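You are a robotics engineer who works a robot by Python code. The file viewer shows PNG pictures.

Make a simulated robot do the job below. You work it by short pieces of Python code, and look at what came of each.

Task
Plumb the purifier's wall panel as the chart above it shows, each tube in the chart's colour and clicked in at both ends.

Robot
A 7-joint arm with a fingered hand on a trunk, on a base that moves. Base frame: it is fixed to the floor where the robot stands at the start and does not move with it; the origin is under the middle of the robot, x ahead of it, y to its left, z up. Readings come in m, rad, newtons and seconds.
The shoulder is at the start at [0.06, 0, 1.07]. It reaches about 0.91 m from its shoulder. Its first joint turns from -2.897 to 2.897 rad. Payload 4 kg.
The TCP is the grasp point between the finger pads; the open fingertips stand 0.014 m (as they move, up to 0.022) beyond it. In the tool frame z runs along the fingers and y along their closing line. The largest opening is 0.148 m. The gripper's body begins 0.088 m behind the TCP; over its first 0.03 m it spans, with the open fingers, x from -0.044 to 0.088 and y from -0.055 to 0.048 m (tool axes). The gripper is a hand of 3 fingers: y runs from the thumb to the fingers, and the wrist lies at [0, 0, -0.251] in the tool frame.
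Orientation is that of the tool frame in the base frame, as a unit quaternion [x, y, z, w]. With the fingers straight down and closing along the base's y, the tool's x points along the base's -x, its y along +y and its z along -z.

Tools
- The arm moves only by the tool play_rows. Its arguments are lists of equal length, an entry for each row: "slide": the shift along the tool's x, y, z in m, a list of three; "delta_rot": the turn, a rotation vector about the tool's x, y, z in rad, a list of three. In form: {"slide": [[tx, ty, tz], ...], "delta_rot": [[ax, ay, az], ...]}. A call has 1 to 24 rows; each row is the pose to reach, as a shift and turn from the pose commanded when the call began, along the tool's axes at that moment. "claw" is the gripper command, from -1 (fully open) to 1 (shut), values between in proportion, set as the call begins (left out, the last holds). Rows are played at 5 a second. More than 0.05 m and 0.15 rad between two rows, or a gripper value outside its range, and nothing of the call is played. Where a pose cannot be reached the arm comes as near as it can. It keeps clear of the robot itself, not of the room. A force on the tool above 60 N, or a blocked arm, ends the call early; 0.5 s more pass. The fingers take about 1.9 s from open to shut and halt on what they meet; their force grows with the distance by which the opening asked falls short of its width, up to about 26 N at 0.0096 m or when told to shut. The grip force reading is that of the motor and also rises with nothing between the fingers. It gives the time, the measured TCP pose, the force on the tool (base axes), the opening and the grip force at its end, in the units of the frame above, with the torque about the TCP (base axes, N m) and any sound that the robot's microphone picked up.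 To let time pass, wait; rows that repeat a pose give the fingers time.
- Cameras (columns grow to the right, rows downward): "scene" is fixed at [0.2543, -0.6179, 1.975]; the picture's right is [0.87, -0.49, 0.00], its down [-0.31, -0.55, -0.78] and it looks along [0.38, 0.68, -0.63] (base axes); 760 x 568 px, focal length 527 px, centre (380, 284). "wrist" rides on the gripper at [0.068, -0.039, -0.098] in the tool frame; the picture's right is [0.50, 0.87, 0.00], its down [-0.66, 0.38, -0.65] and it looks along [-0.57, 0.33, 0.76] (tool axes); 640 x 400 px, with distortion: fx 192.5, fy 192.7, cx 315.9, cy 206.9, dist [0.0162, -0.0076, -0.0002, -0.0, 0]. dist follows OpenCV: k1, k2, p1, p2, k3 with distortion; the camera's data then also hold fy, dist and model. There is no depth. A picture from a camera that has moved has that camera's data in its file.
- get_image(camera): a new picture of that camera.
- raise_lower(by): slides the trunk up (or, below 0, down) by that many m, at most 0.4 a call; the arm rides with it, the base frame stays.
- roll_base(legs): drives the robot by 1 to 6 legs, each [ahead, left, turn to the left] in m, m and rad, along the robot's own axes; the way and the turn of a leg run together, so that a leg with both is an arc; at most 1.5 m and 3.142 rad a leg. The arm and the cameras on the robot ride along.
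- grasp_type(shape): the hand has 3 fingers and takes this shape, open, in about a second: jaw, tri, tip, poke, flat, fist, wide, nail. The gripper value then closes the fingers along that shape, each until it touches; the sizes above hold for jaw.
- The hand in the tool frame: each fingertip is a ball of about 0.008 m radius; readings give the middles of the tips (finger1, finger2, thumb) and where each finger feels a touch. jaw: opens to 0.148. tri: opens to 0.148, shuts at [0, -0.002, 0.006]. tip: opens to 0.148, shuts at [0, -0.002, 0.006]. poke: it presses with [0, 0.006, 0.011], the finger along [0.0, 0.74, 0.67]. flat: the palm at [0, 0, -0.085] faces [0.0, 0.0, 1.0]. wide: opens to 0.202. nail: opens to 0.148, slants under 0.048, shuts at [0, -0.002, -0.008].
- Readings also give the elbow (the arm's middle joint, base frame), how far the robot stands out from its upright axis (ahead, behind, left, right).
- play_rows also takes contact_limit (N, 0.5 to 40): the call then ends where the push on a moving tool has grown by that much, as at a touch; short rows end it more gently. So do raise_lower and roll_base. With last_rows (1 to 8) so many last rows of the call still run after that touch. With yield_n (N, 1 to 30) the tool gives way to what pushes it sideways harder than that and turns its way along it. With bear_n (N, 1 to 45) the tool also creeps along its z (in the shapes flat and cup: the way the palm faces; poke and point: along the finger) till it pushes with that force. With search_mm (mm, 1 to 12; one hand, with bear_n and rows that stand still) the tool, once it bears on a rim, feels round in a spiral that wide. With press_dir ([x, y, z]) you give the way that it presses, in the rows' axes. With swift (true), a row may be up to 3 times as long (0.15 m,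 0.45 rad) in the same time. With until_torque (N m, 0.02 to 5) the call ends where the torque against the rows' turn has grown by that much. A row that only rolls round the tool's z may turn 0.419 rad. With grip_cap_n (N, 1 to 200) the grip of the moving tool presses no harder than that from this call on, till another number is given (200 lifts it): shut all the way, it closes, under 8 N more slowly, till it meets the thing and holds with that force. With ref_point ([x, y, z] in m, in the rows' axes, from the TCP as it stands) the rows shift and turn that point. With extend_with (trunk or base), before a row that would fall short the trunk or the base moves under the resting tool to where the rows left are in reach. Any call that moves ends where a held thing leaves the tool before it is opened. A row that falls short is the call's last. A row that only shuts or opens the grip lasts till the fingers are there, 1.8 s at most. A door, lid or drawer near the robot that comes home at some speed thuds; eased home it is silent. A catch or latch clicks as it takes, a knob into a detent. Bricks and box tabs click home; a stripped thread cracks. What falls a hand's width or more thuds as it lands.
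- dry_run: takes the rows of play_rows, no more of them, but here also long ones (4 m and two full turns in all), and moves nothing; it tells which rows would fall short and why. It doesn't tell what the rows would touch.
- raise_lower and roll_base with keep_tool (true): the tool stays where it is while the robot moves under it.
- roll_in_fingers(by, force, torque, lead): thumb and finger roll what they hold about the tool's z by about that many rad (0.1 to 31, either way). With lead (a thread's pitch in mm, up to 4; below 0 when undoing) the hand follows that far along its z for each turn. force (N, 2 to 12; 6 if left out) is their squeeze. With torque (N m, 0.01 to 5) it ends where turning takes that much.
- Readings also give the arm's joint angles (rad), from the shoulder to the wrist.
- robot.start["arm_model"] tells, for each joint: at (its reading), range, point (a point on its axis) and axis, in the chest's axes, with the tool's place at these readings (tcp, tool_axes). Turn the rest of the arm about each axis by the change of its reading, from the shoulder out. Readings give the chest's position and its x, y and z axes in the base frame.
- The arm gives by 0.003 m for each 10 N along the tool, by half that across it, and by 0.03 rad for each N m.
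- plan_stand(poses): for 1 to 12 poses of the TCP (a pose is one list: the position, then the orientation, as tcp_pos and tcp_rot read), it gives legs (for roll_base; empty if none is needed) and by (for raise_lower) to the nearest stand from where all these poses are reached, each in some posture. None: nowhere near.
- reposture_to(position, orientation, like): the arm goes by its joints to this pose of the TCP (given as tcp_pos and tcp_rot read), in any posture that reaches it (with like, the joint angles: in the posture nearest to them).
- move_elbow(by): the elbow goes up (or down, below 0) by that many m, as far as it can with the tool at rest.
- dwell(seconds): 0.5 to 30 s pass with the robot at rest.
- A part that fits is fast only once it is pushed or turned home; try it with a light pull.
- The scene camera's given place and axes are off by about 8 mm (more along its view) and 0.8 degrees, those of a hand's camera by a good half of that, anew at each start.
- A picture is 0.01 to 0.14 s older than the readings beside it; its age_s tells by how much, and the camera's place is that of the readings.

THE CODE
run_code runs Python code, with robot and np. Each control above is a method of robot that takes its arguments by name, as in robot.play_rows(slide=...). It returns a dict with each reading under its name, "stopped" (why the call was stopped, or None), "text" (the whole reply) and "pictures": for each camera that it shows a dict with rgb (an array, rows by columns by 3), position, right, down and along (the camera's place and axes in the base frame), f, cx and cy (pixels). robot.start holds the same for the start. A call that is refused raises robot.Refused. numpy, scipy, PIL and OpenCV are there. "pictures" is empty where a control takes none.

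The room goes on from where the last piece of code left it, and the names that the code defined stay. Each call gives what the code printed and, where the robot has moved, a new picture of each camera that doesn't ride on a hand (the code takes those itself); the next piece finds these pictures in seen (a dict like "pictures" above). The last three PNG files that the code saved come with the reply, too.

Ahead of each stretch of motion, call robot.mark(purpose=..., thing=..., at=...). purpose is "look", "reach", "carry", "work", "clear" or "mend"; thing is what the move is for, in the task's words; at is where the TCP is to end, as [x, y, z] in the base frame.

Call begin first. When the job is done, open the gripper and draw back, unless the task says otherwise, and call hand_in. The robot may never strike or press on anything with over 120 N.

Request:
begin()

```text
The code runs in /workdir/runs/start0.
time: 0.0
tcp_pos: [0.3023, -0.1726, 0.9873]
tcp_rot: [-0.001, 1.0, -0.001, 0.0]
force: [0.6, 0.5, -1.1]
moment: [0.01, -0.02, 0.02]
grip_width: 0.1479
grasp_force: 0.0
shape: jaw
fingertips: [[0.0707, 0.0405, 0.0061], [-0.0711, 0.0411, 0.0063], [-0.0006, -0.0825, 0.0053]]
joint angles: [0.194, -0.056, -0.412, 2.283, -0.028, 0.911, -2.159]
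elbow: [0.0717, -0.0158, 1.4086]
trunk travel left (down, up): [-0.505, 0.085]
robot x, y, heading: [0.004, 0.0004, -0.0]
stands out: [0.385, 0.285, 0.339, 0.263]
chest position: [0.0011, 0.0003, 1.0685]
chest axes: [[1.0, 0.0, 0.0], [0.0, 1.0, 0.0], [0.0, 0.0, 1.0]]
at 0 s; pictures: scene
```

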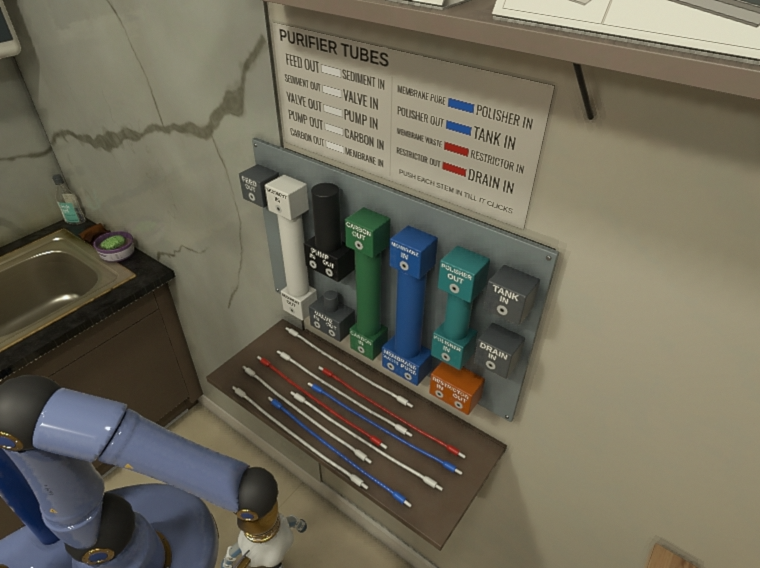

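```python
import cv2, json
from PIL import Image
print(robot.start.keys())
for k,v in robot.start.items():
    if k not in('pictures','text'): print(k,v)
p=robot.start['pictures']['scene']
print({k:v for k,v in p.items() if k!='rgb'})
im=p['rgb']
Image.fromarray(im).save('scene0.png')
def crop(im,x0,y0,x1,y1,s,name):
    c=cv2.resize(im[y0:y1,x0:x1],None,fx=s,fy=s,interpolation=cv2.INTER_CUBIC)
    Image.fromarray(c).save(name)
crop(im,230,130,570,430,4,'panel.png')
crop(im,200,310,520,560,4,'tubes.png')
w=robot.get_image(camera='wrist')
print({k:v for k,v in w['pictures']['wrist'].items() if k!='rgb'})
crop(w['pictures']['wrist']['rgb'],0,0,640,400,2,'wrist.png')
```

```text
dict_keys(['stopped', 'text', 'time', 'tcp_pos', 'tcp_rot', 'force', 'moment', 'grip_width', 'grasp_force', 'shape', 'fingertips', 'joint angles', 'elbow', 'trunk travel left (down, up)', 'robot x, y, heading', 'stands out', 'chest position', 'chest axes', 'pictures', 'arm_model'])
stopped None
time 0.0
tcp_pos [0.3023, -0.1726, 0.9873]
tcp_rot [-0.001, 1.0, -0.001, 0.0]
force [0.6, 0.5, -1.1]
moment [0.01, -0.02, 0.02]
grip_width 0.1479
grasp_force 0.0
shape jaw
fingertips [[0.0707, 0.0405, 0.0061], [-0.0711, 0.0411, 0.0063], [-0.0006, -0.0825, 0.0053]]
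joint angles [0.194, -0.056, -0.412, 2.283, -0.028, 0.911, -2.159]
elbow [0.0717, -0.0158, 1.4086]
trunk travel left (down, up) [-0.505, 0.085]
robot x, y, heading [0.004, 0.0004, -0.0]
stands out [0.385, 0.285, 0.339, 0.263]
chest position [0.0011, 0.0003, 1.0685]
chest axes [[1.0, 0.0, 0.0], [0.0, 1.0, 0.0], [0.0, 0.0, 1.0]]
arm_model {'at': [0.19408, -0.0562, -0.41207, 2.28254, -0.02862, 0.91089, -2.1588], 'range': [[-2.86234, 2.86234], [-1.46608, 2.05949], [-2.56563, 2.56563], [0.03491, 2.56563], [-2.86234, 2.86234], [-2.00713, 2.00713], [-3.00197, 3.00197]], 'point': [[0.06, 0.0, -0.1617], [0.06, 0.0, 0.0002], [0.0544, 0.0011, 0.101], [0.0714, -0.0172, 0.3381], [0.1575, -0.0758, 0.3035], [0.302, -0.1722, 0.1687], [0.302, -0.1722, 0.0987]], 'axis': [[0.0, 0.0, -1.0], [0.1929, 0.9812, 0.0], [-0.0552, 0.0108, 0.9984], [0.5691, 0.822, 0.0225], [0.6573, -0.4383, -0.6131], [0.5547, 0.832, -0.0001], [-0.0001, 0.0, -1.0]], 'slides': [False, False, False, False, False, False, False], 'tcp': [0.302, -0.1722, -0.082], 'tool_axes': [[-1.0, 0.0, 0.0001], [0.0, 1.0, 0.0], [-0.0001, 0.0, -1.0]]}
{'position': array([ 0.2543, -0.6179,  1.975 ]), 'right': array([ 0.8702, -0.4927,  0.    ]), 'down': array([-0.3085, -0.545 , -0.7796]), 'along': array([ 0.3841,  0.6785, -0.6262]), 'f': 527.2, 'cx': 380.0, 'cy': 284.0, 'age_s': 0.121}
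{'position': array([ 0.2327, -0.212 ,  1.0854]), 'right': array([-5.004e-01,  8.658e-01,  6.000e-04]), 'down': array([0.6554, 0.3784, 0.6537]), 'along': array([ 0.5657,  0.3275, -0.7568]), 'f': 192.5, 'cx': 315.9, 'cy': 206.9, 'fy': 192.7, 'dist': array([ 0.0162, -0.0076, -0.0002, -0.    ,  0.    ]), 'model': 'radial', 'age_s': 0.044}
at 0 s; pictures: panel.png, tubes.png, wrist.png
```

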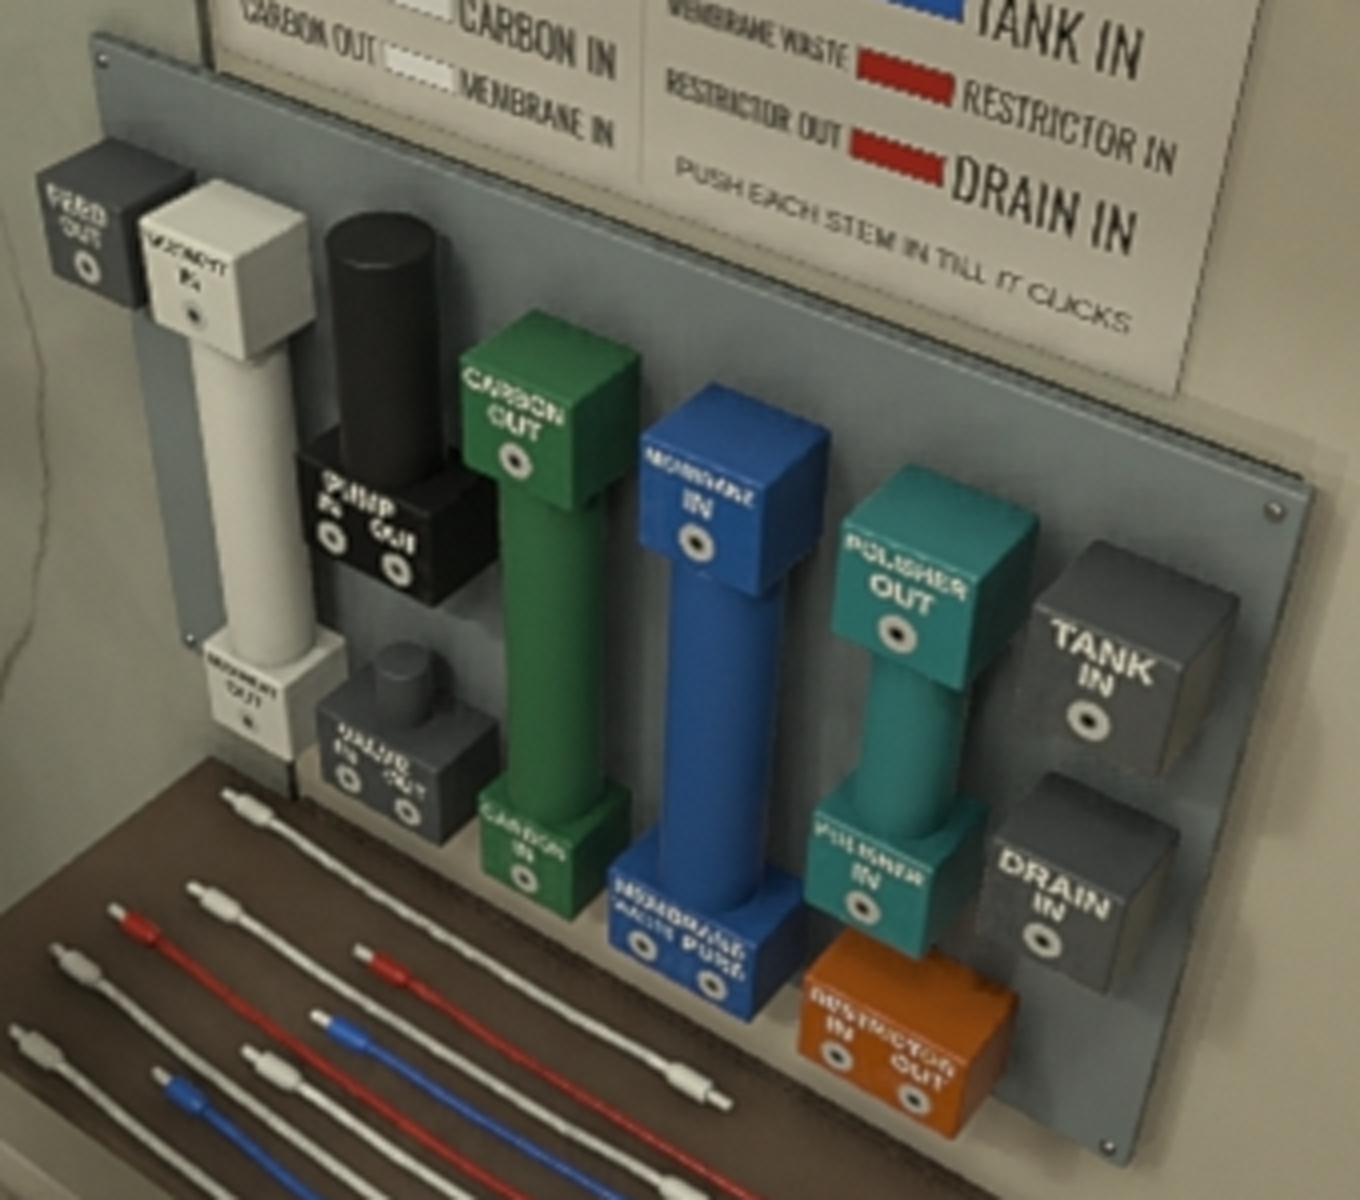

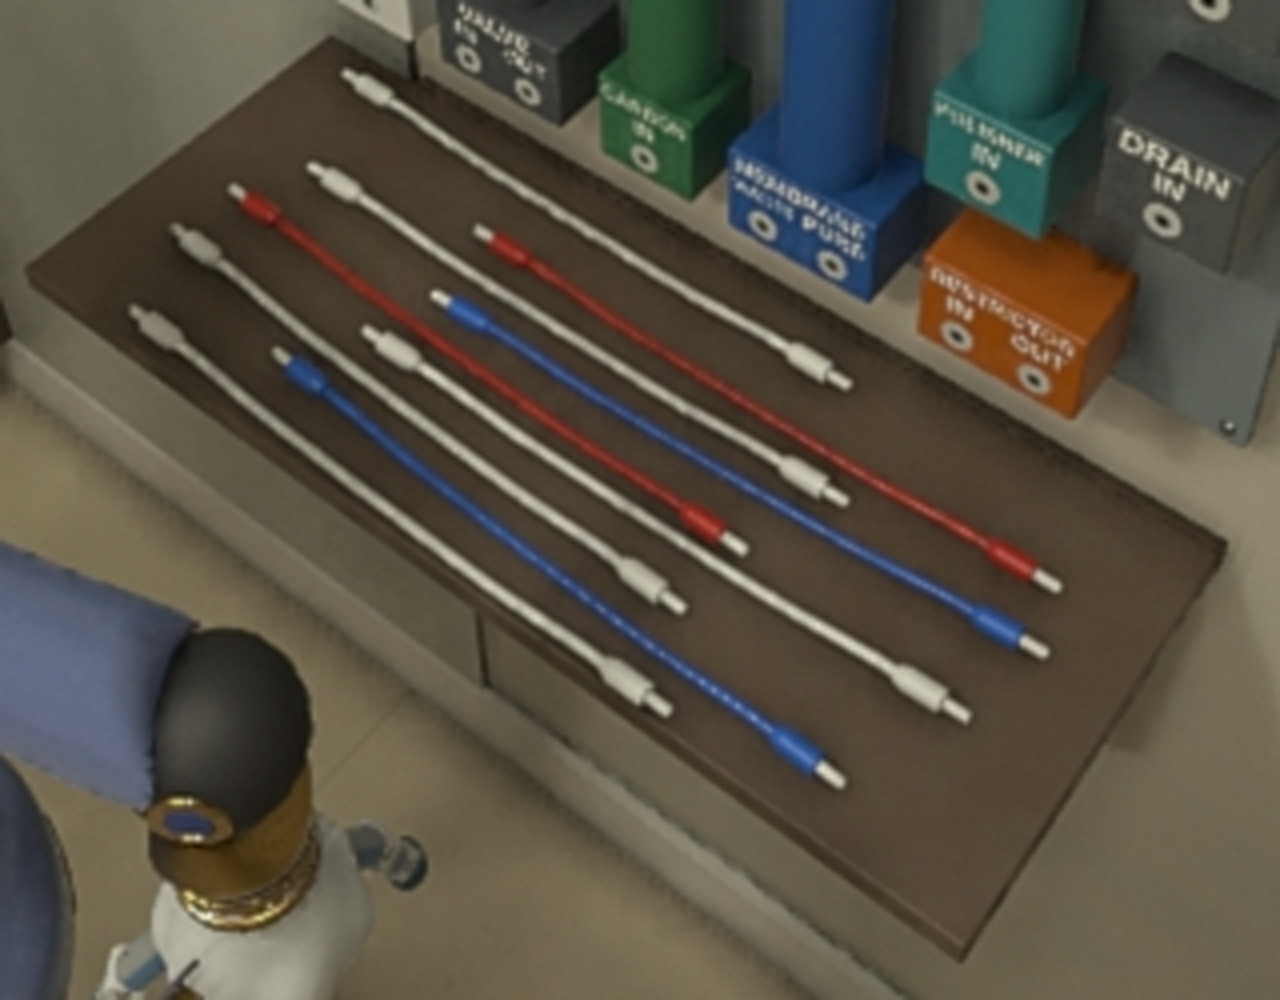

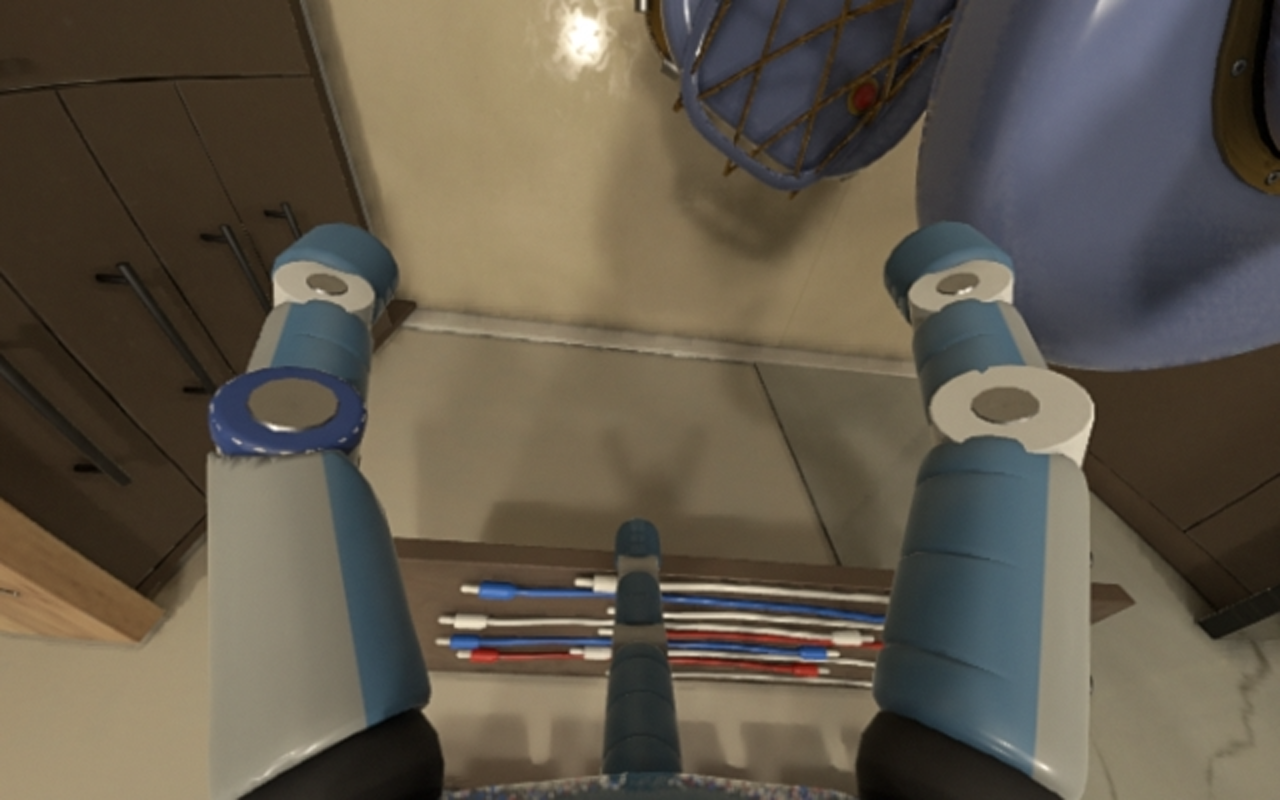

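```python
W0=w['pictures']['wrist']; S0=p
crop(im,265,15,565,240,4,'chart.png')
crop(W0['rgb'],190,255,450,355,6,'wrist_z.png')
print(w['text'])
```

```text
taken
at 0 s; pictures: chart.png, wrist_z.png
```

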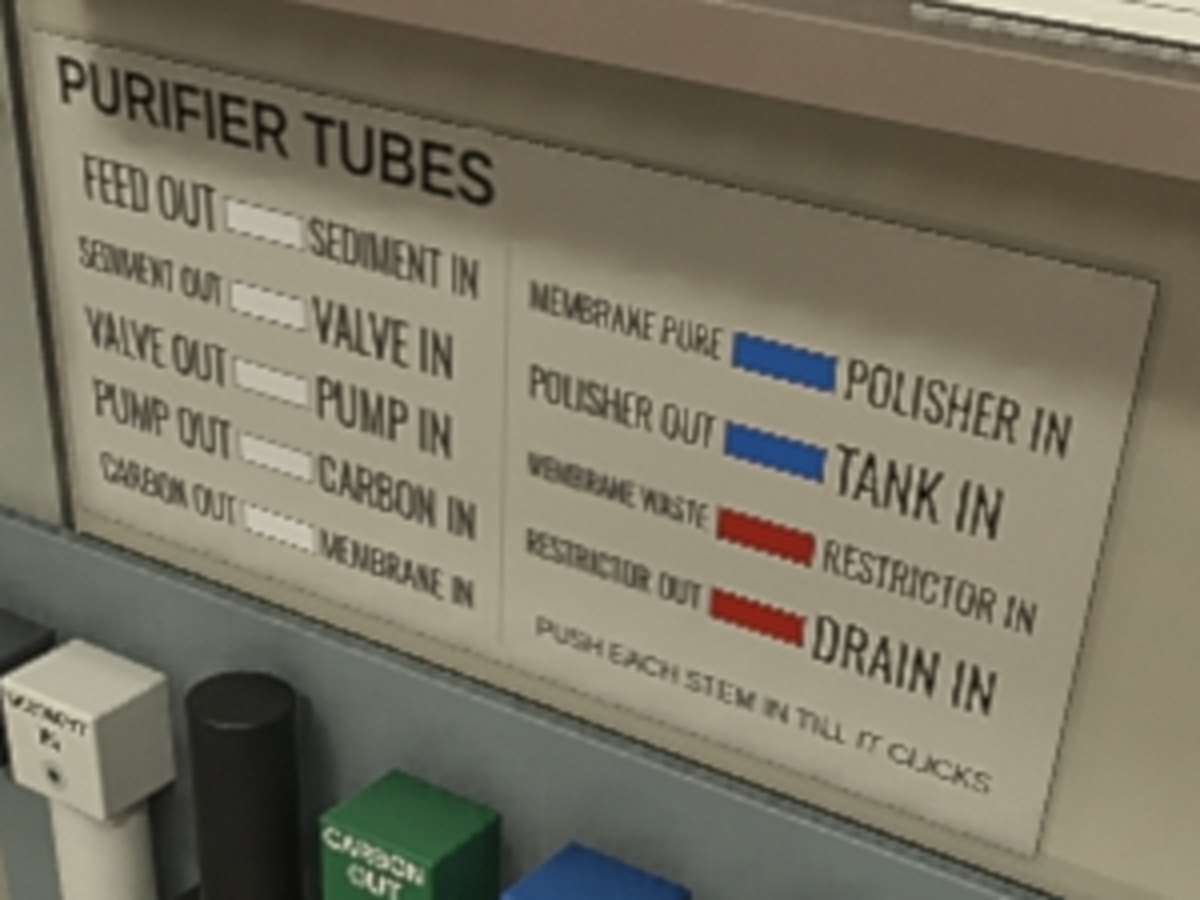

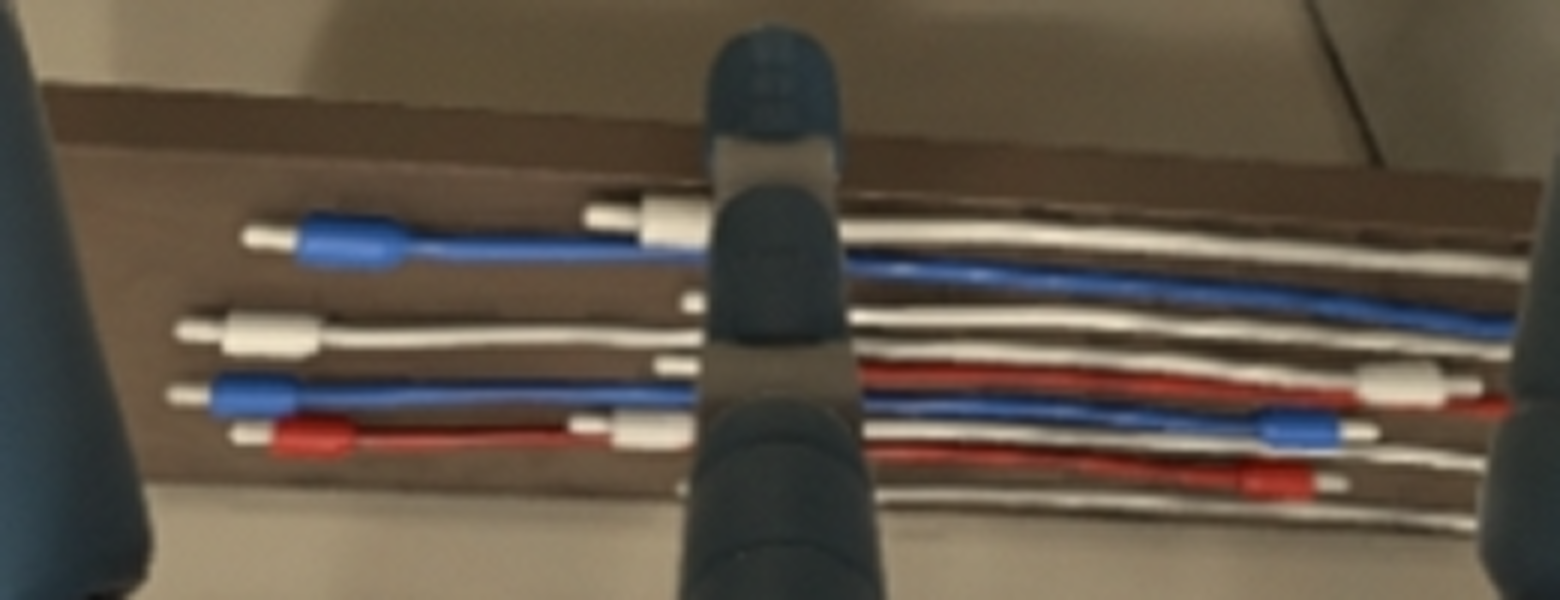

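```python
from scipy.spatial.transform import Rotation as Rot
from scipy.optimize import least_squares
np.set_printoptions(precision=4,suppress=True,linewidth=160)
def ray(c,u,v):
    if 'dist' in c and c['dist'] is not None:
        K=np.array([[c['f'],0,c['cx']],[0,c['fy'],c['cy']],[0,0,1.]])
        x,y=cv2.undistortPoints(np.array([[[u,v]]],float),K,np.array(c['dist'],float))[0,0]
    else:
        x=(u-c['cx'])/c['f'];y=(v-c['cy'])/c['f']
    d=x*np.array(c['right'])+y*np.array(c['down'])+np.array(c['along'])
    return np.array(c['position']),d/np.linalg.norm(d)
def proj(c,P):
    P=np.atleast_2d(P)-np.array(c['position'])
    z=P@c['along'];x=P@c['right']/z;y=P@c['down']/z
    if 'dist' in c and c['dist'] is not None:
        k1,k2,p1,p2,k3=c['dist'];r2=x*x+y*y;f=1+k1*r2+k2*r2**2+k3*r2**3
        x,y=x*f+2*p1*x*y+p2*(r2+2*x*x),y*f+p1*(r2+2*y*y)+2*p2*x*y
        return np.c_[c['cx']+c['f']*x,c['cy']+c['fy']*y]
    return np.c_[c['cx']+c['f']*x,c['cy']+c['f']*y]
def tri(rays):
    A=np.zeros((3,3));b=np.zeros(3)
    for o,d in rays:
        M=np.eye(3)-np.outer(d,d);A+=M;b+=M@o
    X=np.linalg.solve(A,b)
    return X,[np.linalg.norm(np.cross(X-o,d)) for o,d in rays]
def unc(c,o,s): return (o[0]+(c[0]+.5)/s-.5,o[1]+(c[1]+.5)/s-.5)
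def hit(r,P0,n):
    o,d=r;n=np.array(n,float);return o+d*((np.array(P0)-o)@n)/(d@n)
sR={1:(668,711),2:(842,783),3:(684,608),4:(968,718),5:(745,551),6:(1046,653),7:(846,501),8:(1058,587),9:(849,384)}
sL={1:(133,311),2:(277,352),3:(174,229),4:(365,330),5:(232,188),6:(434,295),7:(310,167),8:(477,230),9:(345,73)}
wR={1:(585,215),2:(243,236),3:(682,302),4:(176,330),5:(656,365),6:(167,395),7:(570,424),8:(231,434),9:(678,489)}
wL={4:(1482,386),6:(1378,432),8:(1349,483)}
for nm,s_,w_ in(('R',sR,wR),('L',sL,wL)):
    for k in w_:
        print(nm,k,*tri([ray(S0,*unc(s_[k],(200,310),4)),ray(W0,*unc(w_[k],(190,255),6))]))
```

```text
R 1 [ 0.5264 -0.0891  0.9376] [np.float64(0.008301655621207332), np.float64(0.0083016556212074)]
R 2 [ 0.5832 -0.1683  0.9389] [np.float64(0.007730032775278048), np.float64(0.00773003277527793)]
R 3 [ 0.5646 -0.0387  0.9363] [np.float64(0.0083888183932444), np.float64(0.008388818393244358)]
R 4 [ 0.6605 -0.1703  0.9379] [np.float64(0.007842449280087248), np.float64(0.007842449280087151)]
R 5 [ 0.6119 -0.0239  0.9366] [np.float64(0.008246571504413503), np.float64(0.008246571504413509)]
R 6 [ 0.719  -0.1604  0.9378] [np.float64(0.008407149788635418), np.float64(0.008407149788635533)]
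R 7 [ 0.6792 -0.0247  0.9363] [np.float64(0.0091343997970041), np.float64(0.009134399797004084)]
R 8 [ 0.7497 -0.131   0.9371] [np.float64(0.008842226511672262), np.float64(0.008842226511672224)]
R 9 [0.7267 0.0455 0.9357] [np.float64(0.009655900230457235), np.float64(0.009655900230457325)]
L 4 [0.4898 0.241  0.9301] [np.float64(0.006419736878728946), np.float64(0.006419736878728894)]
L 6 [0.5385 0.2441 0.9314] [np.float64(0.006813477101532388), np.float64(0.006813477101532594)]
L 8 [0.5852 0.2808 0.9317] [np.float64(0.006875780226193354), np.float64(0.006875780226193384)]
at 0 s; pictures: none, as the robot has not moved
```

```python
cs=[(27,272),(333,37),(1226,543),(963,950)]
C=[hit(ray(S0,*unc(c,(200,310),4)),[0,0,0.925],[0,0,1]) for c in cs]
for c in C:print(c)
for a,b in((0,3),(1,2),(0,1),(3,2)):
    d=C[b]-C[a];print(np.linalg.norm(d),np.degrees(np.arctan2(d[1],d[0])))
for k in sR:
    a=hit(ray(S0,*unc(sR[k],(200,310),4)),[0,0,0.934],[0,0,1]);b=hit(ray(S0,*unc(sL[k],(200,310),4)),[0,0,0.934],[0,0,1])
    print(k,a,b,np.linalg.norm(a-b))
# wrist: shelf front top edge, wall/shelf edge
e=[hit(ray(W0,*unc(c,(190,255),6)),[0,0,0.925],[0,0,1]) for c in[(60,146),(1530,232),(150,484),(1470,535)]]
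print(e)
for a,b in((0,1),(2,3)):
    d=e[a]-e[b];print(np.degrees(np.arctan2(d[1],d[0])))
```

```text
[0.313  0.4037 0.925 ]
[0.5694 0.518  0.925 ]
[ 0.8587 -0.1398  0.925 ]
[ 0.5954 -0.2559  0.925 ]
0.7174877871566524 -66.82304993442628
0.7186125403520481 -66.25394022082816
0.2807141232833146 24.023299042305734
0.2878374782496474 23.78550268023431
1 [ 0.5272 -0.078   0.934 ] [0.3622 0.3297 0.934 ] 0.4397659750120546
2 [ 0.5865 -0.1578  0.934 ] [0.4302 0.2536 0.934 ] 0.44003147737013093
3 [ 0.5643 -0.0281  0.934 ] [0.4068 0.3842 0.934 ] 0.4412849880834974
4 [ 0.664 -0.16   0.934] [0.4844 0.2429 0.934 ] 0.44113019434524076
5 [ 0.612  -0.0132  0.934 ] [0.4524 0.4007 0.934 ] 0.4435441577215577
6 [ 0.7228 -0.1495  0.934 ] [0.5334 0.2478 0.934 ] 0.44008597421521817
7 [ 0.6799 -0.0131  0.934 ] [0.5051 0.3932 0.934 ] 0.44228534002118336
8 [ 0.753  -0.1197  0.934 ] [0.5803 0.2849 0.934 ] 0.43994750117447173
9 [0.7264 0.0575 0.934 ] [0.5602 0.4683 0.934 ] 0.44316614312532576
[array([ 0.5788, -0.2282,  0.925 ]), array([0.4137, 0.157 , 0.925 ]), array([ 0.8552, -0.1501,  0.925 ]), array([0.6239, 0.3973, 0.925 ])]
-66.79186296552129
-67.09985963416075
at 0 s; pictures: none, as the robot has not moved
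```

```python
TH=np.radians(23.3)
def setframe(th):
    global TH,A_,L_,Z_,RW
    TH=th;A_=np.array([np.cos(th),np.sin(th),0]);L_=np.array([-np.sin(th),np.cos(th),0]);Z_=np.array([0,0,1.]);RW=np.c_[A_,L_,Z_]
setframe(TH)
toW=lambda P:np.array(P)@RW
toB=lambda P:np.array(P)@RW.T
pr=lambda c:ray(S0,*unc(c,(230,130),4))
for c in C:print('shelf',toW(c))
# plate corners
for c in[(92,40),(1310,487),(1127,1163),(185,648)]:print('plate',toW(hit(pr(c),A_*0.725,A_)))
# block: back top right / front top right
for nm,b,f in[('tank',(1240,603),(1181,668)),('pol',(1040,517),(972,585)),('mem',(830,432),(763,497)),('carb',(641,357),(573,413)),('sed',(306,213),(238,263)),('restr',(1017,993),(968,1053))]:
    B=hit(pr(b),A_*0.725,A_);F=hit(pr(f),B,Z_);F2=hit(pr(f),B,L_);print(nm,toW(B),toW(F),toW(F2))
ports_px=dict(FEED_OUT=(87,268),SED_IN=(193,315),SED_OUT=(248,721),VALVE_IN=(347,779),VALVE_OUT=(407,812),PUMP_IN=(332,537),PUMP_OUT=(396,570),CARB_IN=(524,879),CARB_OUT=(515,460),MEM_IN=(696,542),MEM_WASTE=(643,945),MEM_PURE=(711,985),POL_IN=(862,908),POL_OUT=(897,634),TANK_IN=(1088,720),DRAIN_IN=(1042,941),RES_IN=(836,1056),RES_OUT=(913,1099))
for k,c in ports_px.items():print(k,toW(hit(pr(c),A_*0.658,A_)))
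for k in sR:
    a=hit(ray(S0,*unc(sR[k],(200,310),4)),[0,0,0.934],[0,0,1]);b=hit(ray(S0,*unc(sL[k],(200,310),4)),[0,0,0.934],[0,0,1])
    print(k,toW(a),toW(b))
```

```text
shelf [0.4471 0.247  0.925 ]
shelf [0.7278 0.2505 0.925 ]
shelf [ 0.7334 -0.4681  0.925 ]
shelf [ 0.4456 -0.4705  0.925 ]
plate [0.725  0.2549 1.4786]
plate [ 0.725  -0.4728  1.4776]
plate [ 0.725  -0.468   1.0271]
plate [0.725  0.259  1.0265]
tank [ 0.725  -0.4561  1.4093] [ 0.6693 -0.4547  1.4093] [ 0.6647 -0.4561  1.4131]
pol [ 0.725  -0.3591  1.4125] [ 0.6623 -0.3594  1.4125] [ 0.663  -0.3591  1.412 ]
mem [ 0.725  -0.2468  1.4133] [ 0.6612 -0.2511  1.4133] [ 0.668  -0.2468  1.4076]
carb [ 0.725  -0.1348  1.4132] [ 0.6639 -0.1389  1.4132] [ 0.6692 -0.1348  1.4089]
sed [0.725  0.0949 1.4202] [0.6624 0.0851 1.4202] [0.6712 0.0949 1.413 ]
restr [ 0.725  -0.3892  1.1108] [ 0.6733 -0.3886  1.1108] [ 0.6717 -0.3892  1.1128]
FEED_OUT [0.658  0.2075 1.3776]
SED_IN [0.658  0.1218 1.3774]
SED_OUT [0.658  0.1234 1.0778]
VALVE_IN [0.658  0.038  1.0755]
VALVE_OUT [ 0.658  -0.0116  1.076 ]
PUMP_IN [0.658  0.0299 1.2664]
PUMP_OUT [ 0.658  -0.018   1.2652]
CARB_IN [ 0.658  -0.1032  1.0748]
CARB_OUT [ 0.658  -0.1063  1.3755]
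MEM_IN [ 0.658  -0.2172  1.3742]
MEM_WASTE [ 0.658  -0.1904  1.0754]
MEM_PURE [ 0.658  -0.2378  1.0738]
POL_IN [ 0.658  -0.3261  1.1925]
POL_OUT [ 0.658  -0.3283  1.3725]
TANK_IN [ 0.658  -0.4237  1.3718]
DRAIN_IN [ 0.658  -0.4221  1.2314]
RES_IN [ 0.658  -0.3204  1.0731]
RES_OUT [ 0.658  -0.3686  1.0733]
1 [ 0.4534 -0.2802  0.934 ] [0.4631 0.1595 0.934 ]
2 [ 0.4763 -0.3769  0.934 ] [0.4954 0.0627 0.934 ]
3 [ 0.5072 -0.249   0.934 ] [0.5256 0.1919 0.934 ]
4 [ 0.5465 -0.4096  0.934 ] [0.5409 0.0315 0.934 ]
5 [ 0.5569 -0.2542  0.934 ] [0.574 0.189 0.934]
6 [ 0.6047 -0.4232  0.934 ] [0.5879 0.0166 0.934 ]
7 [ 0.6192 -0.2809  0.934 ] [0.6194 0.1614 0.934 ]
8 [ 0.6442 -0.4078  0.934 ] [0.6456 0.0322 0.934 ]
9 [ 0.6899 -0.2345  0.934 ] [0.6997 0.2086 0.934 ]
at 0 s; pictures: none, as the robot has not moved
```

```python
crop(W0['rgb'],420,95,570,400,4,'f1.png')
crop(W0['rgb'],280,245,360,400,7,'f2.png')
crop(im,200,460,330,568,8,'hand.png')
camT=dict(W0); 
R0=Rot.from_quat(robot.start['tcp_rot']).as_matrix();p0=np.array(robot.start['tcp_pos'])
camT['position']=R0.T@(W0['position']-p0)
for k in('right','down','along'):camT[k]=R0.T@W0[k]
print({k:camT[k] for k in('position','right','down','along')})
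e=np.array([np.cos(np.pi/6),np.sin(np.pi/6),0]);n=np.array([e[1],-e[0],0])
for hw in(0.008,0.010,0.012):
  for nm,c in[('mid',(1005,405)),('dist',(958,285))]:
    X=hit(ray(camT,*unc(c,(0,0),2)),n*hw,n);print(hw,nm,X@e,X[2])
print(proj(camT,robot.start['fingertips'])*2)
```

```text
{'position': array([ 0.0697, -0.0395, -0.098 ]), 'right': array([ 0.4987,  0.8668, -0.0023]), 'down': array([-0.6562,  0.3758, -0.6545]), 'along': array([-0.5664,  0.3279,  0.7561])}
0.008 mid 0.07092156759902879 -0.052570160934720125
0.008 dist 0.0822640244472738 -0.021059971859418117
0.01 mid 0.0699280812624932 -0.05406011144642964
0.01 dist 0.08089871557669105 -0.02358287303667031
0.012 mid 0.0689345949259576 -0.055550061958139156
0.012 dist 0.07953340670610831 -0.026105774213922517
[[890.2406 269.6006]
 [630.5108 527.1841]
 [360.618  272.8535]]
at 0 s; pictures: f1.png, f2.png, hand.png
```

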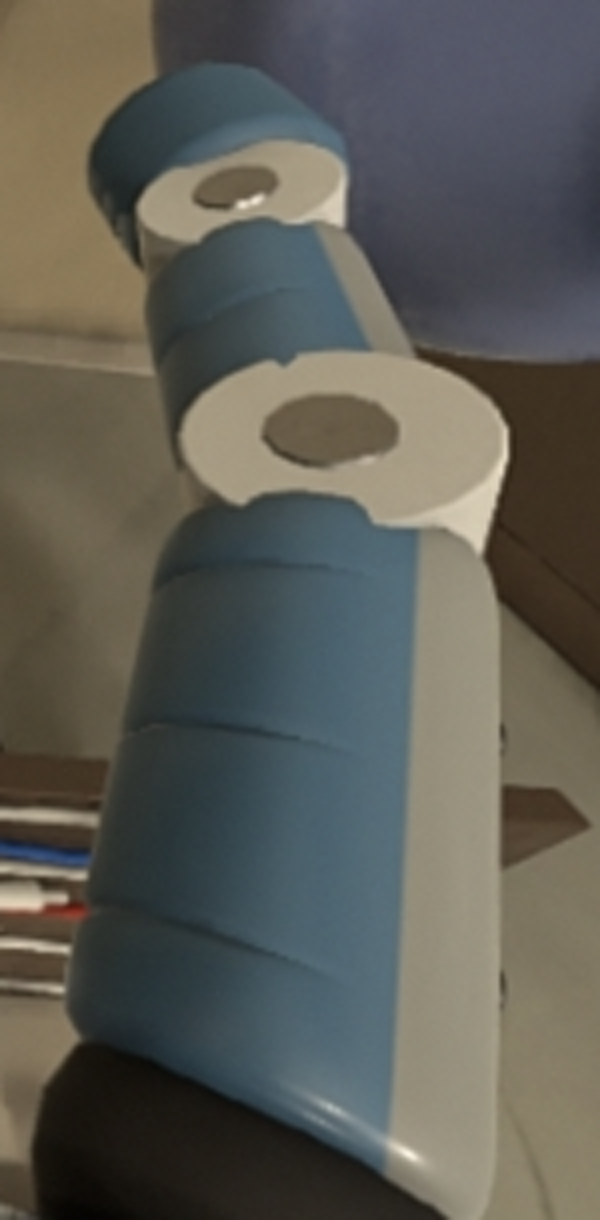

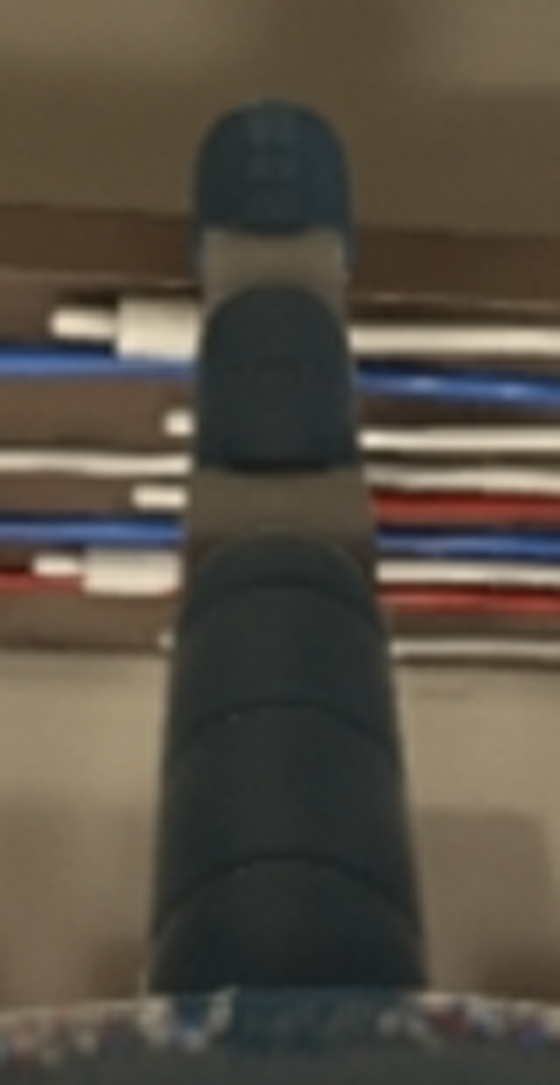

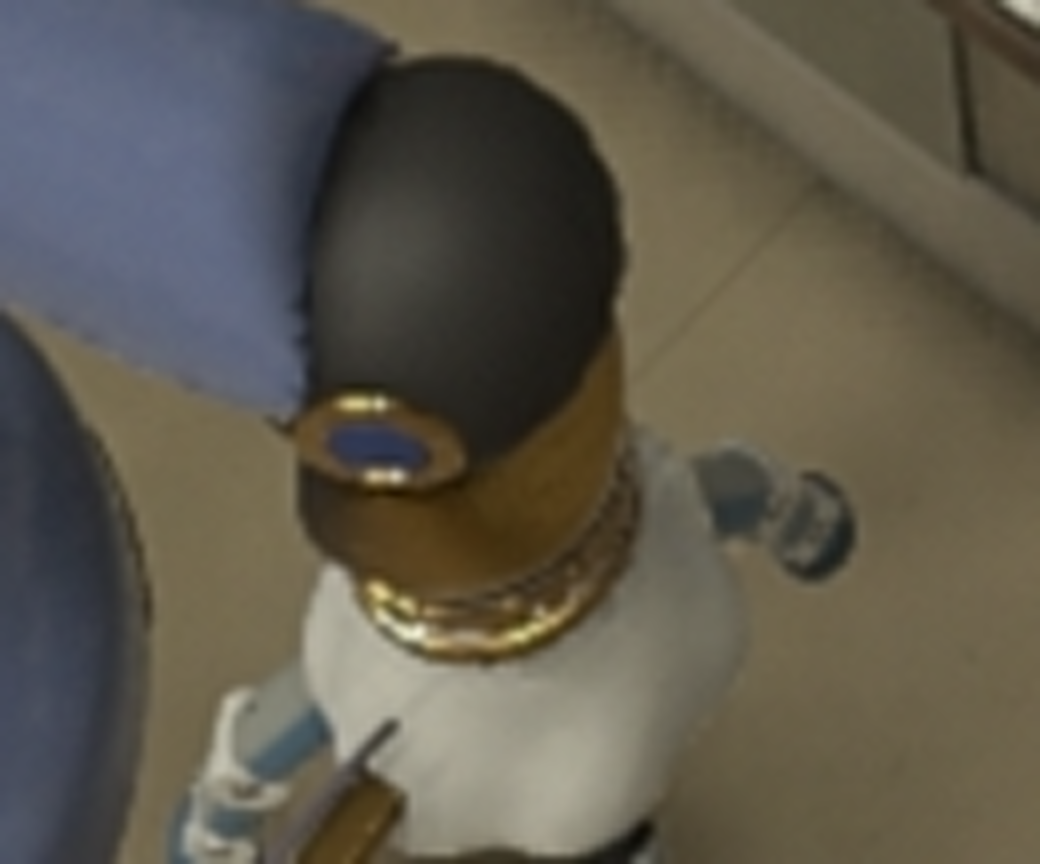

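```python
AM=robot.start['arm_model']
AT=np.array(AM['at']);RNG=np.array(AM['range']);PT=np.array(AM['point']);AX=np.array(AM['axis']);AX/=np.linalg.norm(AX,axis=1)[:,None]
TCP0=np.array(AM['tcp']);TA0=np.array(AM['tool_axes']).T
CH=np.array(robot.start['chest position'])
def fk(q,ch=None,full=False):
    ch=CH if ch is None else np.array(ch)
    R=np.eye(3);t=np.zeros(3);pts=[];axs=[]
    for i in range(7):
        pts.append(R@PT[i]+t+ch);axs.append(R@AX[i])
        Ri=Rot.from_rotvec(AX[i]*(q[i]-AT[i])).as_matrix()
        t=t+R@(PT[i]-Ri@PT[i]);R=R@Ri
    P=R@TCP0+t+ch;Rt=R@TA0
    return (P,Rt,np.array(pts),np.array(axs)) if full else (P,Rt)
def ik(P,R,q0,ch=None,it=60,center=0.0):
    q=np.array(q0,float)
    for _ in range(it):
        p,r,pts,axs=fk(q,ch,True)
        e=np.r_[P-p,0.3*Rot.from_matrix(R@r.T).as_rotvec()]
        J=np.r_[np.cross(axs,p-pts).T,0.3*axs.T]
        Ji=J.T@np.linalg.inv(J@J.T+1e-4*np.eye(6))
        dq=Ji@e
        if center:
            m=RNG.mean(1);h=(RNG[:,1]-RNG[:,0])/2
            dq+=(np.eye(7)-Ji@J)@(-center*((q-m)/h)**3)
        dq*=min(1,0.3/max(1e-9,np.abs(dq).max()))
        q=np.clip(q+dq,RNG[:,0],RNG[:,1])
        if np.linalg.norm(e)<1e-4 and not center:break
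    return q,np.linalg.norm(e)
unit=lambda v:np.array(v,float)/np.linalg.norm(v)
RZ=lambda d:Rot.from_euler('z',d,degrees=True).as_matrix()
TOPROT={'T':0,'1':-120,'2':120}
def gframe(s,u,th=55,top='T'):
    # s stem direction, u side on which the hand stands (base frame); returns tool rotation
    s=unit(s);u=unit(np.array(u)-s*(s@u));t=np.radians(th)
    z=np.sin(t)*s-np.cos(t)*u;y=-(np.cos(t)*s+np.sin(t)*u)
    return np.c_[np.cross(y,z),y,z]@RZ(TOPROT[top])
def pinchT(top='T',r=0.0173): return RZ(TOPROT[top]).T@np.array([0,r/2,0.006])
print(pinchT('1'))
q0=np.array(robot.start['joint angles'])
def follow(q,Pa,Ra,Pb,Rb,n=15,ch=None):
    rv=Rot.from_matrix(Rb@Ra.T).as_rotvec()
    for i in range(1,n+1):
        q,e=ik(Pa+(Pb-Pa)*i/n,Rot.from_rotvec(rv*i/n).as_matrix()@Ra,q,ch,it=8,center=0.05)
    return q,e
for top in 'T1':
  for nm,P,s in[('L',[0.463,0.12,0.935],L_),('R',[0.453,-0.24,0.935],-L_),('Lback',[0.62,0.12,0.935],L_),('Rback',[0.62,-0.38,0.935],-L_)]:
    R=gframe(s,Z_,55,top);q,e=follow(q0,p0,R0,toB(P),R);print(top,nm,q,round(e,4))
    if nm in('L','R'):
      for P2 in([0.64,0.2,1.377],[0.64,-0.42,1.377],[0.64,0.12,1.075],[0.64,-0.37,1.075]):
        R2=gframe(A_,Z_,55,top);q2,e=follow(q,toB(P),R,toB(P2),R2);print('     ',P2,q2,round(e,4))
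```

```text
[-0.0075 -0.0043  0.006 ]
T L [-0.2276  0.5609  0.0349  2.0257  1.0928  1.1199  0.6211] 0.0
      [0.64, 0.2, 1.377] [-1.3671  0.4181 -0.7835  0.8568 -0.0099  1.0528  3.002 ] 0.1579
      [0.64, -0.42, 1.377] [ 0.3903  0.8493 -0.3208  0.0782  0.9532  1.4739  2.4986] 0.0489
      [0.64, 0.12, 1.075] [-1.5267  0.3949 -0.9149  1.9467  2.6733 -0.0304  0.8599] 0.0
      [0.64, -0.37, 1.075] [ 0.2247  0.5615 -0.1581  1.4919  1.2638  0.6993  1.5359] 0.0
T R [-0.4628  0.5357 -0.0982  2.081  -1.2201  0.9977 -0.6397] 0.0
      [0.64, 0.2, 1.377] [-0.7325  0.3649  0.3615  0.8575 -0.6842  1.1395 -2.5054] 0.0
      [0.64, -0.42, 1.377] [ 0.6078  0.9072  1.7596  0.3349 -0.9986  1.4057 -3.002 ] 0.2215
      [0.64, 0.12, 1.075] [-0.7206  0.268   0.0569  1.9469 -1.5816  0.3088 -1.3539] 0.0
      [0.64, -0.37, 1.075] [ 0.7359  0.627   0.598   1.4921 -2.4635 -0.4474 -1.2921] 0.0
T Lback [-0.2612  0.9111  0.0615  1.3141  0.9687  1.2636  0.9819] 0.0
T Rback [-0.3235  0.9829 -0.3218  1.215  -0.8803  0.9162 -1.262 ] 0.0
1 L [-0.076   0.5711  0.2172  2.0258  1.021   1.0462 -1.4262] 0.0
      [0.64, 0.2, 1.377] [-0.7021  0.3696  0.4166  0.8571 -0.7148  1.1477  1.6935] 0.0
      [0.64, -0.42, 1.377] [ 0.3929  0.8457 -0.1118  0.0781  0.7345  1.4587  0.4156] 0.0474
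      [0.64, 0.12, 1.075] [-1.5247  0.394  -0.9121  1.9466  2.6353 -0.0311 -1.1972] 0.0
      [0.64, -0.37, 1.075] [ 0.3535  0.557   0.0279  1.4919  1.1576  0.6328 -0.5179] 0.0
1 R [-0.258   0.5381  0.1435  2.081  -1.2987  1.1007 -2.6958] 0.0
      [0.64, 0.2, 1.377] [-0.2306  0.6322  1.5562  0.9636 -1.5075  1.4195 -3.002 ] 0.41
      [0.64, -0.42, 1.377] [ 0.5287  0.9661  2.1759  0.2128 -1.4189  1.401  -3.002 ] 0.8109
      [0.64, 0.12, 1.075] [-0.6662  0.2692  0.1194  1.9504 -1.6094  0.3231 -3.002 ] 0.1285
      [0.64, -0.37, 1.075] [ 0.8972  0.7188  0.877   1.4911 -2.8623 -0.3852 -3.002 ] 0.0319
1 Lback [-0.1427  0.9263  0.2609  1.3143  0.8216  1.1863 -1.0468] 0.0
1 Rback [ 0.0152  0.978   0.2892  1.2159 -1.3681  1.1793 -3.002 ] 0.0629
at 0 s; pictures: none, as the robot has not moved
```

```python
from scipy.spatial.transform import RotationSpline
from scipy.interpolate import CubicSpline,PchipInterpolator
ST=dict(robot.start);VIEWS=[]
def cur(): return np.array(ST['tcp_pos'],float),Rot.from_quat(ST['tcp_rot']).as_matrix()
def claw(w): return float(np.clip(1-2*w/0.148,-1,1))
def torows(poses,start=None):
    P0,R0=cur() if start is None else start
    sl=[(R0.T@(P-P0)).round(5).tolist() for P,R in poses]
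    dr=[];prev=np.zeros(3)
    for P,R in poses:
        v=Rot.from_matrix(R0.T@R).as_rotvec();a=np.linalg.norm(v)
        if a>1e-6:
            v2=v/a*(a-2*np.pi)
            if np.linalg.norm(v2-prev)<np.linalg.norm(v-prev):v=v2
        prev=v;dr.append(v.round(5).tolist())
    return dict(slide=sl,delta_rot=dr)
def path(wps,v=0.04,w=0.13,start=None,ease=True):
    # smooth path through waypoints, sampled in rows
    wps=[cur() if start is None else start]+list(wps)
    Ps=np.array([p for p,_ in wps]);Rs=Rot.from_matrix([r for _,r in wps])
    d=[max(np.linalg.norm(Ps[i+1]-Ps[i])/v,(Rs[i].inv()*Rs[i+1]).magnitude()/w,1e-3) for i in range(len(wps)-1)]
    t=np.r_[0,np.cumsum(d)];tt=np.linspace(0,t[-1],600)
    Pi=PchipInterpolator(t,toW(Ps));Pd=toB(Pi(tt));Ri=RotationSpline(t,Rs);Rd=Ri(tt)
    c=np.maximum(np.linalg.norm(np.diff(Pd,axis=0),axis=1)/v,(Rd[:-1].inv()*Rd[1:]).magnitude()/w)
    c=np.r_[0,np.cumsum(c+1e-9)];T=c[-1]
    if ease and T>1.5:
        n=int(np.ceil(T+1));st=np.ones(n);st[0]=st[-1]=0.5
    else:
        n=max(1,int(np.ceil(T)));st=np.ones(n)
    s=np.interp(np.cumsum(st)/st.sum()*T,c,tt)
    return [(toB(Pi(x)),Ri(x).as_matrix()) for x in s]
def show(r,full=False):
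    P,R=cur()
    print('t',r['time'],'stopped',r['stopped'],'| W',toW(P),'F(W)',toW(r['force']).round(1),'M',toW(r['moment']).round(2),'w',r['grip_width'],'gf',r['grasp_force'],'q',r['joint angles'])
    if full:print(r['text'])
    else:
        for k in r:
            if k not in robot.start:print('   ',k,':',r[k])
def play(poses,full=False,**kw):
    global ST
    while poses:
        n=len(poses) if len(poses)<=24 else min(24,(len(poses)+1)//2)
        r=robot.play_rows(**torows(poses[:n]),**kw);poses=poses[n:]
        ST=r;show(r,full);kw.pop('claw',None)
        if r['stopped']:break
    return r
def dry(poses):
    k=int(np.ceil(len(poses)/24));ps=poses[::-1][::k][::-1]
    r=robot.dry_run(**torows(ps));print(len(poses),'rows; dry:',r['text']);return r
def simq(poses,q=None):
    q=np.array(ST['joint angles']) if q is None else q;Q=[]
    for P,R in poses:
        q,e=ik(P,R,q,ST['chest position'],it=6,center=0.03);Q.append(np.r_[q,e])
    return np.array(Q)
def snap(name=None,s=2):
    c=robot.get_image(camera='wrist')['pictures']['wrist'];c['P'],c['R']=cur();c['tips']=np.array(ST['fingertips']);VIEWS.append(c)
    if name:crop(c['rgb'],0,0,640,400,s,name)
    return c
W0['P'],W0['R']=cur();W0['tips']=np.array(ST['fingertips']);VIEWS.append(W0)
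def gpose(pinch,s,u,th,top):
    R=gframe(s,u,th,top);return np.array(pinch)-R@pinchT(top),R
pre=gpose(toB([0.463,0.105,0.995]),L_,Z_,50,'1')
Rm=(Rot.from_matrix(R0)*Rot.from_rotvec(0.55*Rot.from_matrix(R0.T@pre[1]).as_rotvec())).as_matrix()
mid=(toB([0.37,-0.07,1.03]),Rm)
ps=path([mid,pre]);dry(ps);print(simq(ps)[[0,len(ps)//2,-1]])
```

```text
13 rows; dry: every row is in reach
fingertips at the last pose, as now bent (base frame): [[0.361, 0.333, 1.066], [0.458, 0.289, 0.971], [0.327, 0.233, 0.971]]
[[ 0.1691 -0.058  -0.3861  2.2618 -0.0164  0.9653 -2.0944  0.    ]
 [-0.0616  0.1114 -0.1393  2.0329  0.3893  1.3094 -1.4953  0.    ]
 [-0.1949  0.3733  0.0711  1.9813  0.9342  1.1719 -1.2249  0.    ]]
at 0 s; pictures: scene
```

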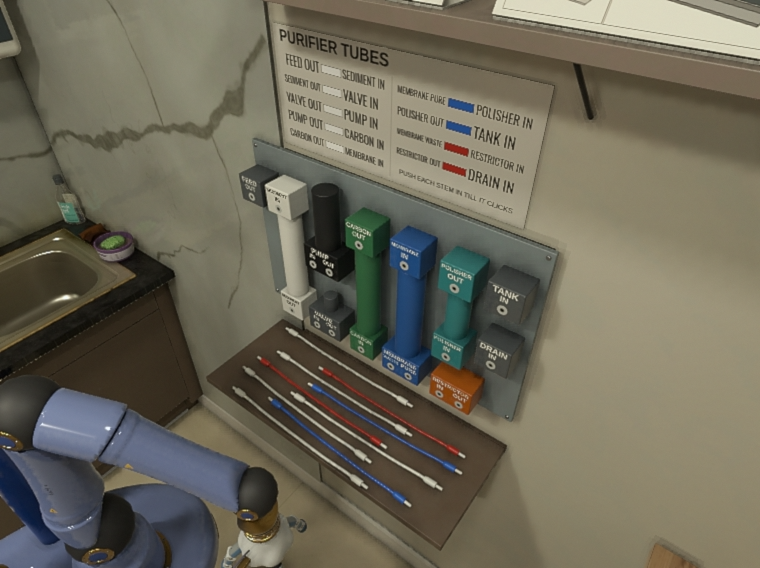

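```python
robot.mark(purpose='reach',thing='white tube',at=pre[0].tolist())
r=play(ps[:7],claw=claw(0.030));snap('a.png')
r=play(ps[7:],full=True);snap('b.png')
```

```text
t 1.9 stopped None | W [ 0.3633 -0.0801  1.0307] F(W) [ 0.5 -0.   0.4] M [-0.   -0.01  0.02] w 0.0423 gf 2.3 q [-0.059, 0.119, -0.133, 2.028, 0.389, 1.309, -1.492]
    joints allow a turn about the tool's z of : [4.538, -1.396]
t 3.9 stopped None | W [0.4635 0.1038 1.0066] F(W) [-0.4  0.1  0.6] M [ 0.01 -0.02 -0.03] w 0.0288 gf 0.1 q [-0.199, 0.375, 0.061, 1.974, 0.934, 1.178, -1.227]
time: 3.9
tcp_pos: [0.3846, 0.2787, 1.0066]
tcp_rot: [0.285, 0.861, 0.316, -0.28]
force: [-0.4, -0.1, 0.6]
moment: [0.02, -0.01, -0.03]
grip_width: 0.0288
grasp_force: 0.1
shape: jaw
fingertips: [[0.0203, 0.0104, 0.0061], [-0.02, 0.012, 0.0062], [-0.0004, -0.0231, 0.0055]]
joint angles: [-0.199, 0.375, 0.061, 1.974, 0.934, 1.178, -1.227]
elbow: [0.2124, 0.0337, 1.3708]
joints allow a turn about the tool's z of: [4.363, -1.745]
trunk travel left (down, up): [-0.505, 0.085]
robot x, y, heading: [0.004, 0.0004, -0.0]
stands out: [0.519, 0.285, 0.339, 0.261]
chest position: [0.001, 0.0003, 1.0685]
chest axes: [[1.0, 0.0, 0.0001], [0.0, 1.0, 0.0], [-0.0001, 0.0, 1.0]]
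at 4 s; pictures: scene, a.png, b.png
```

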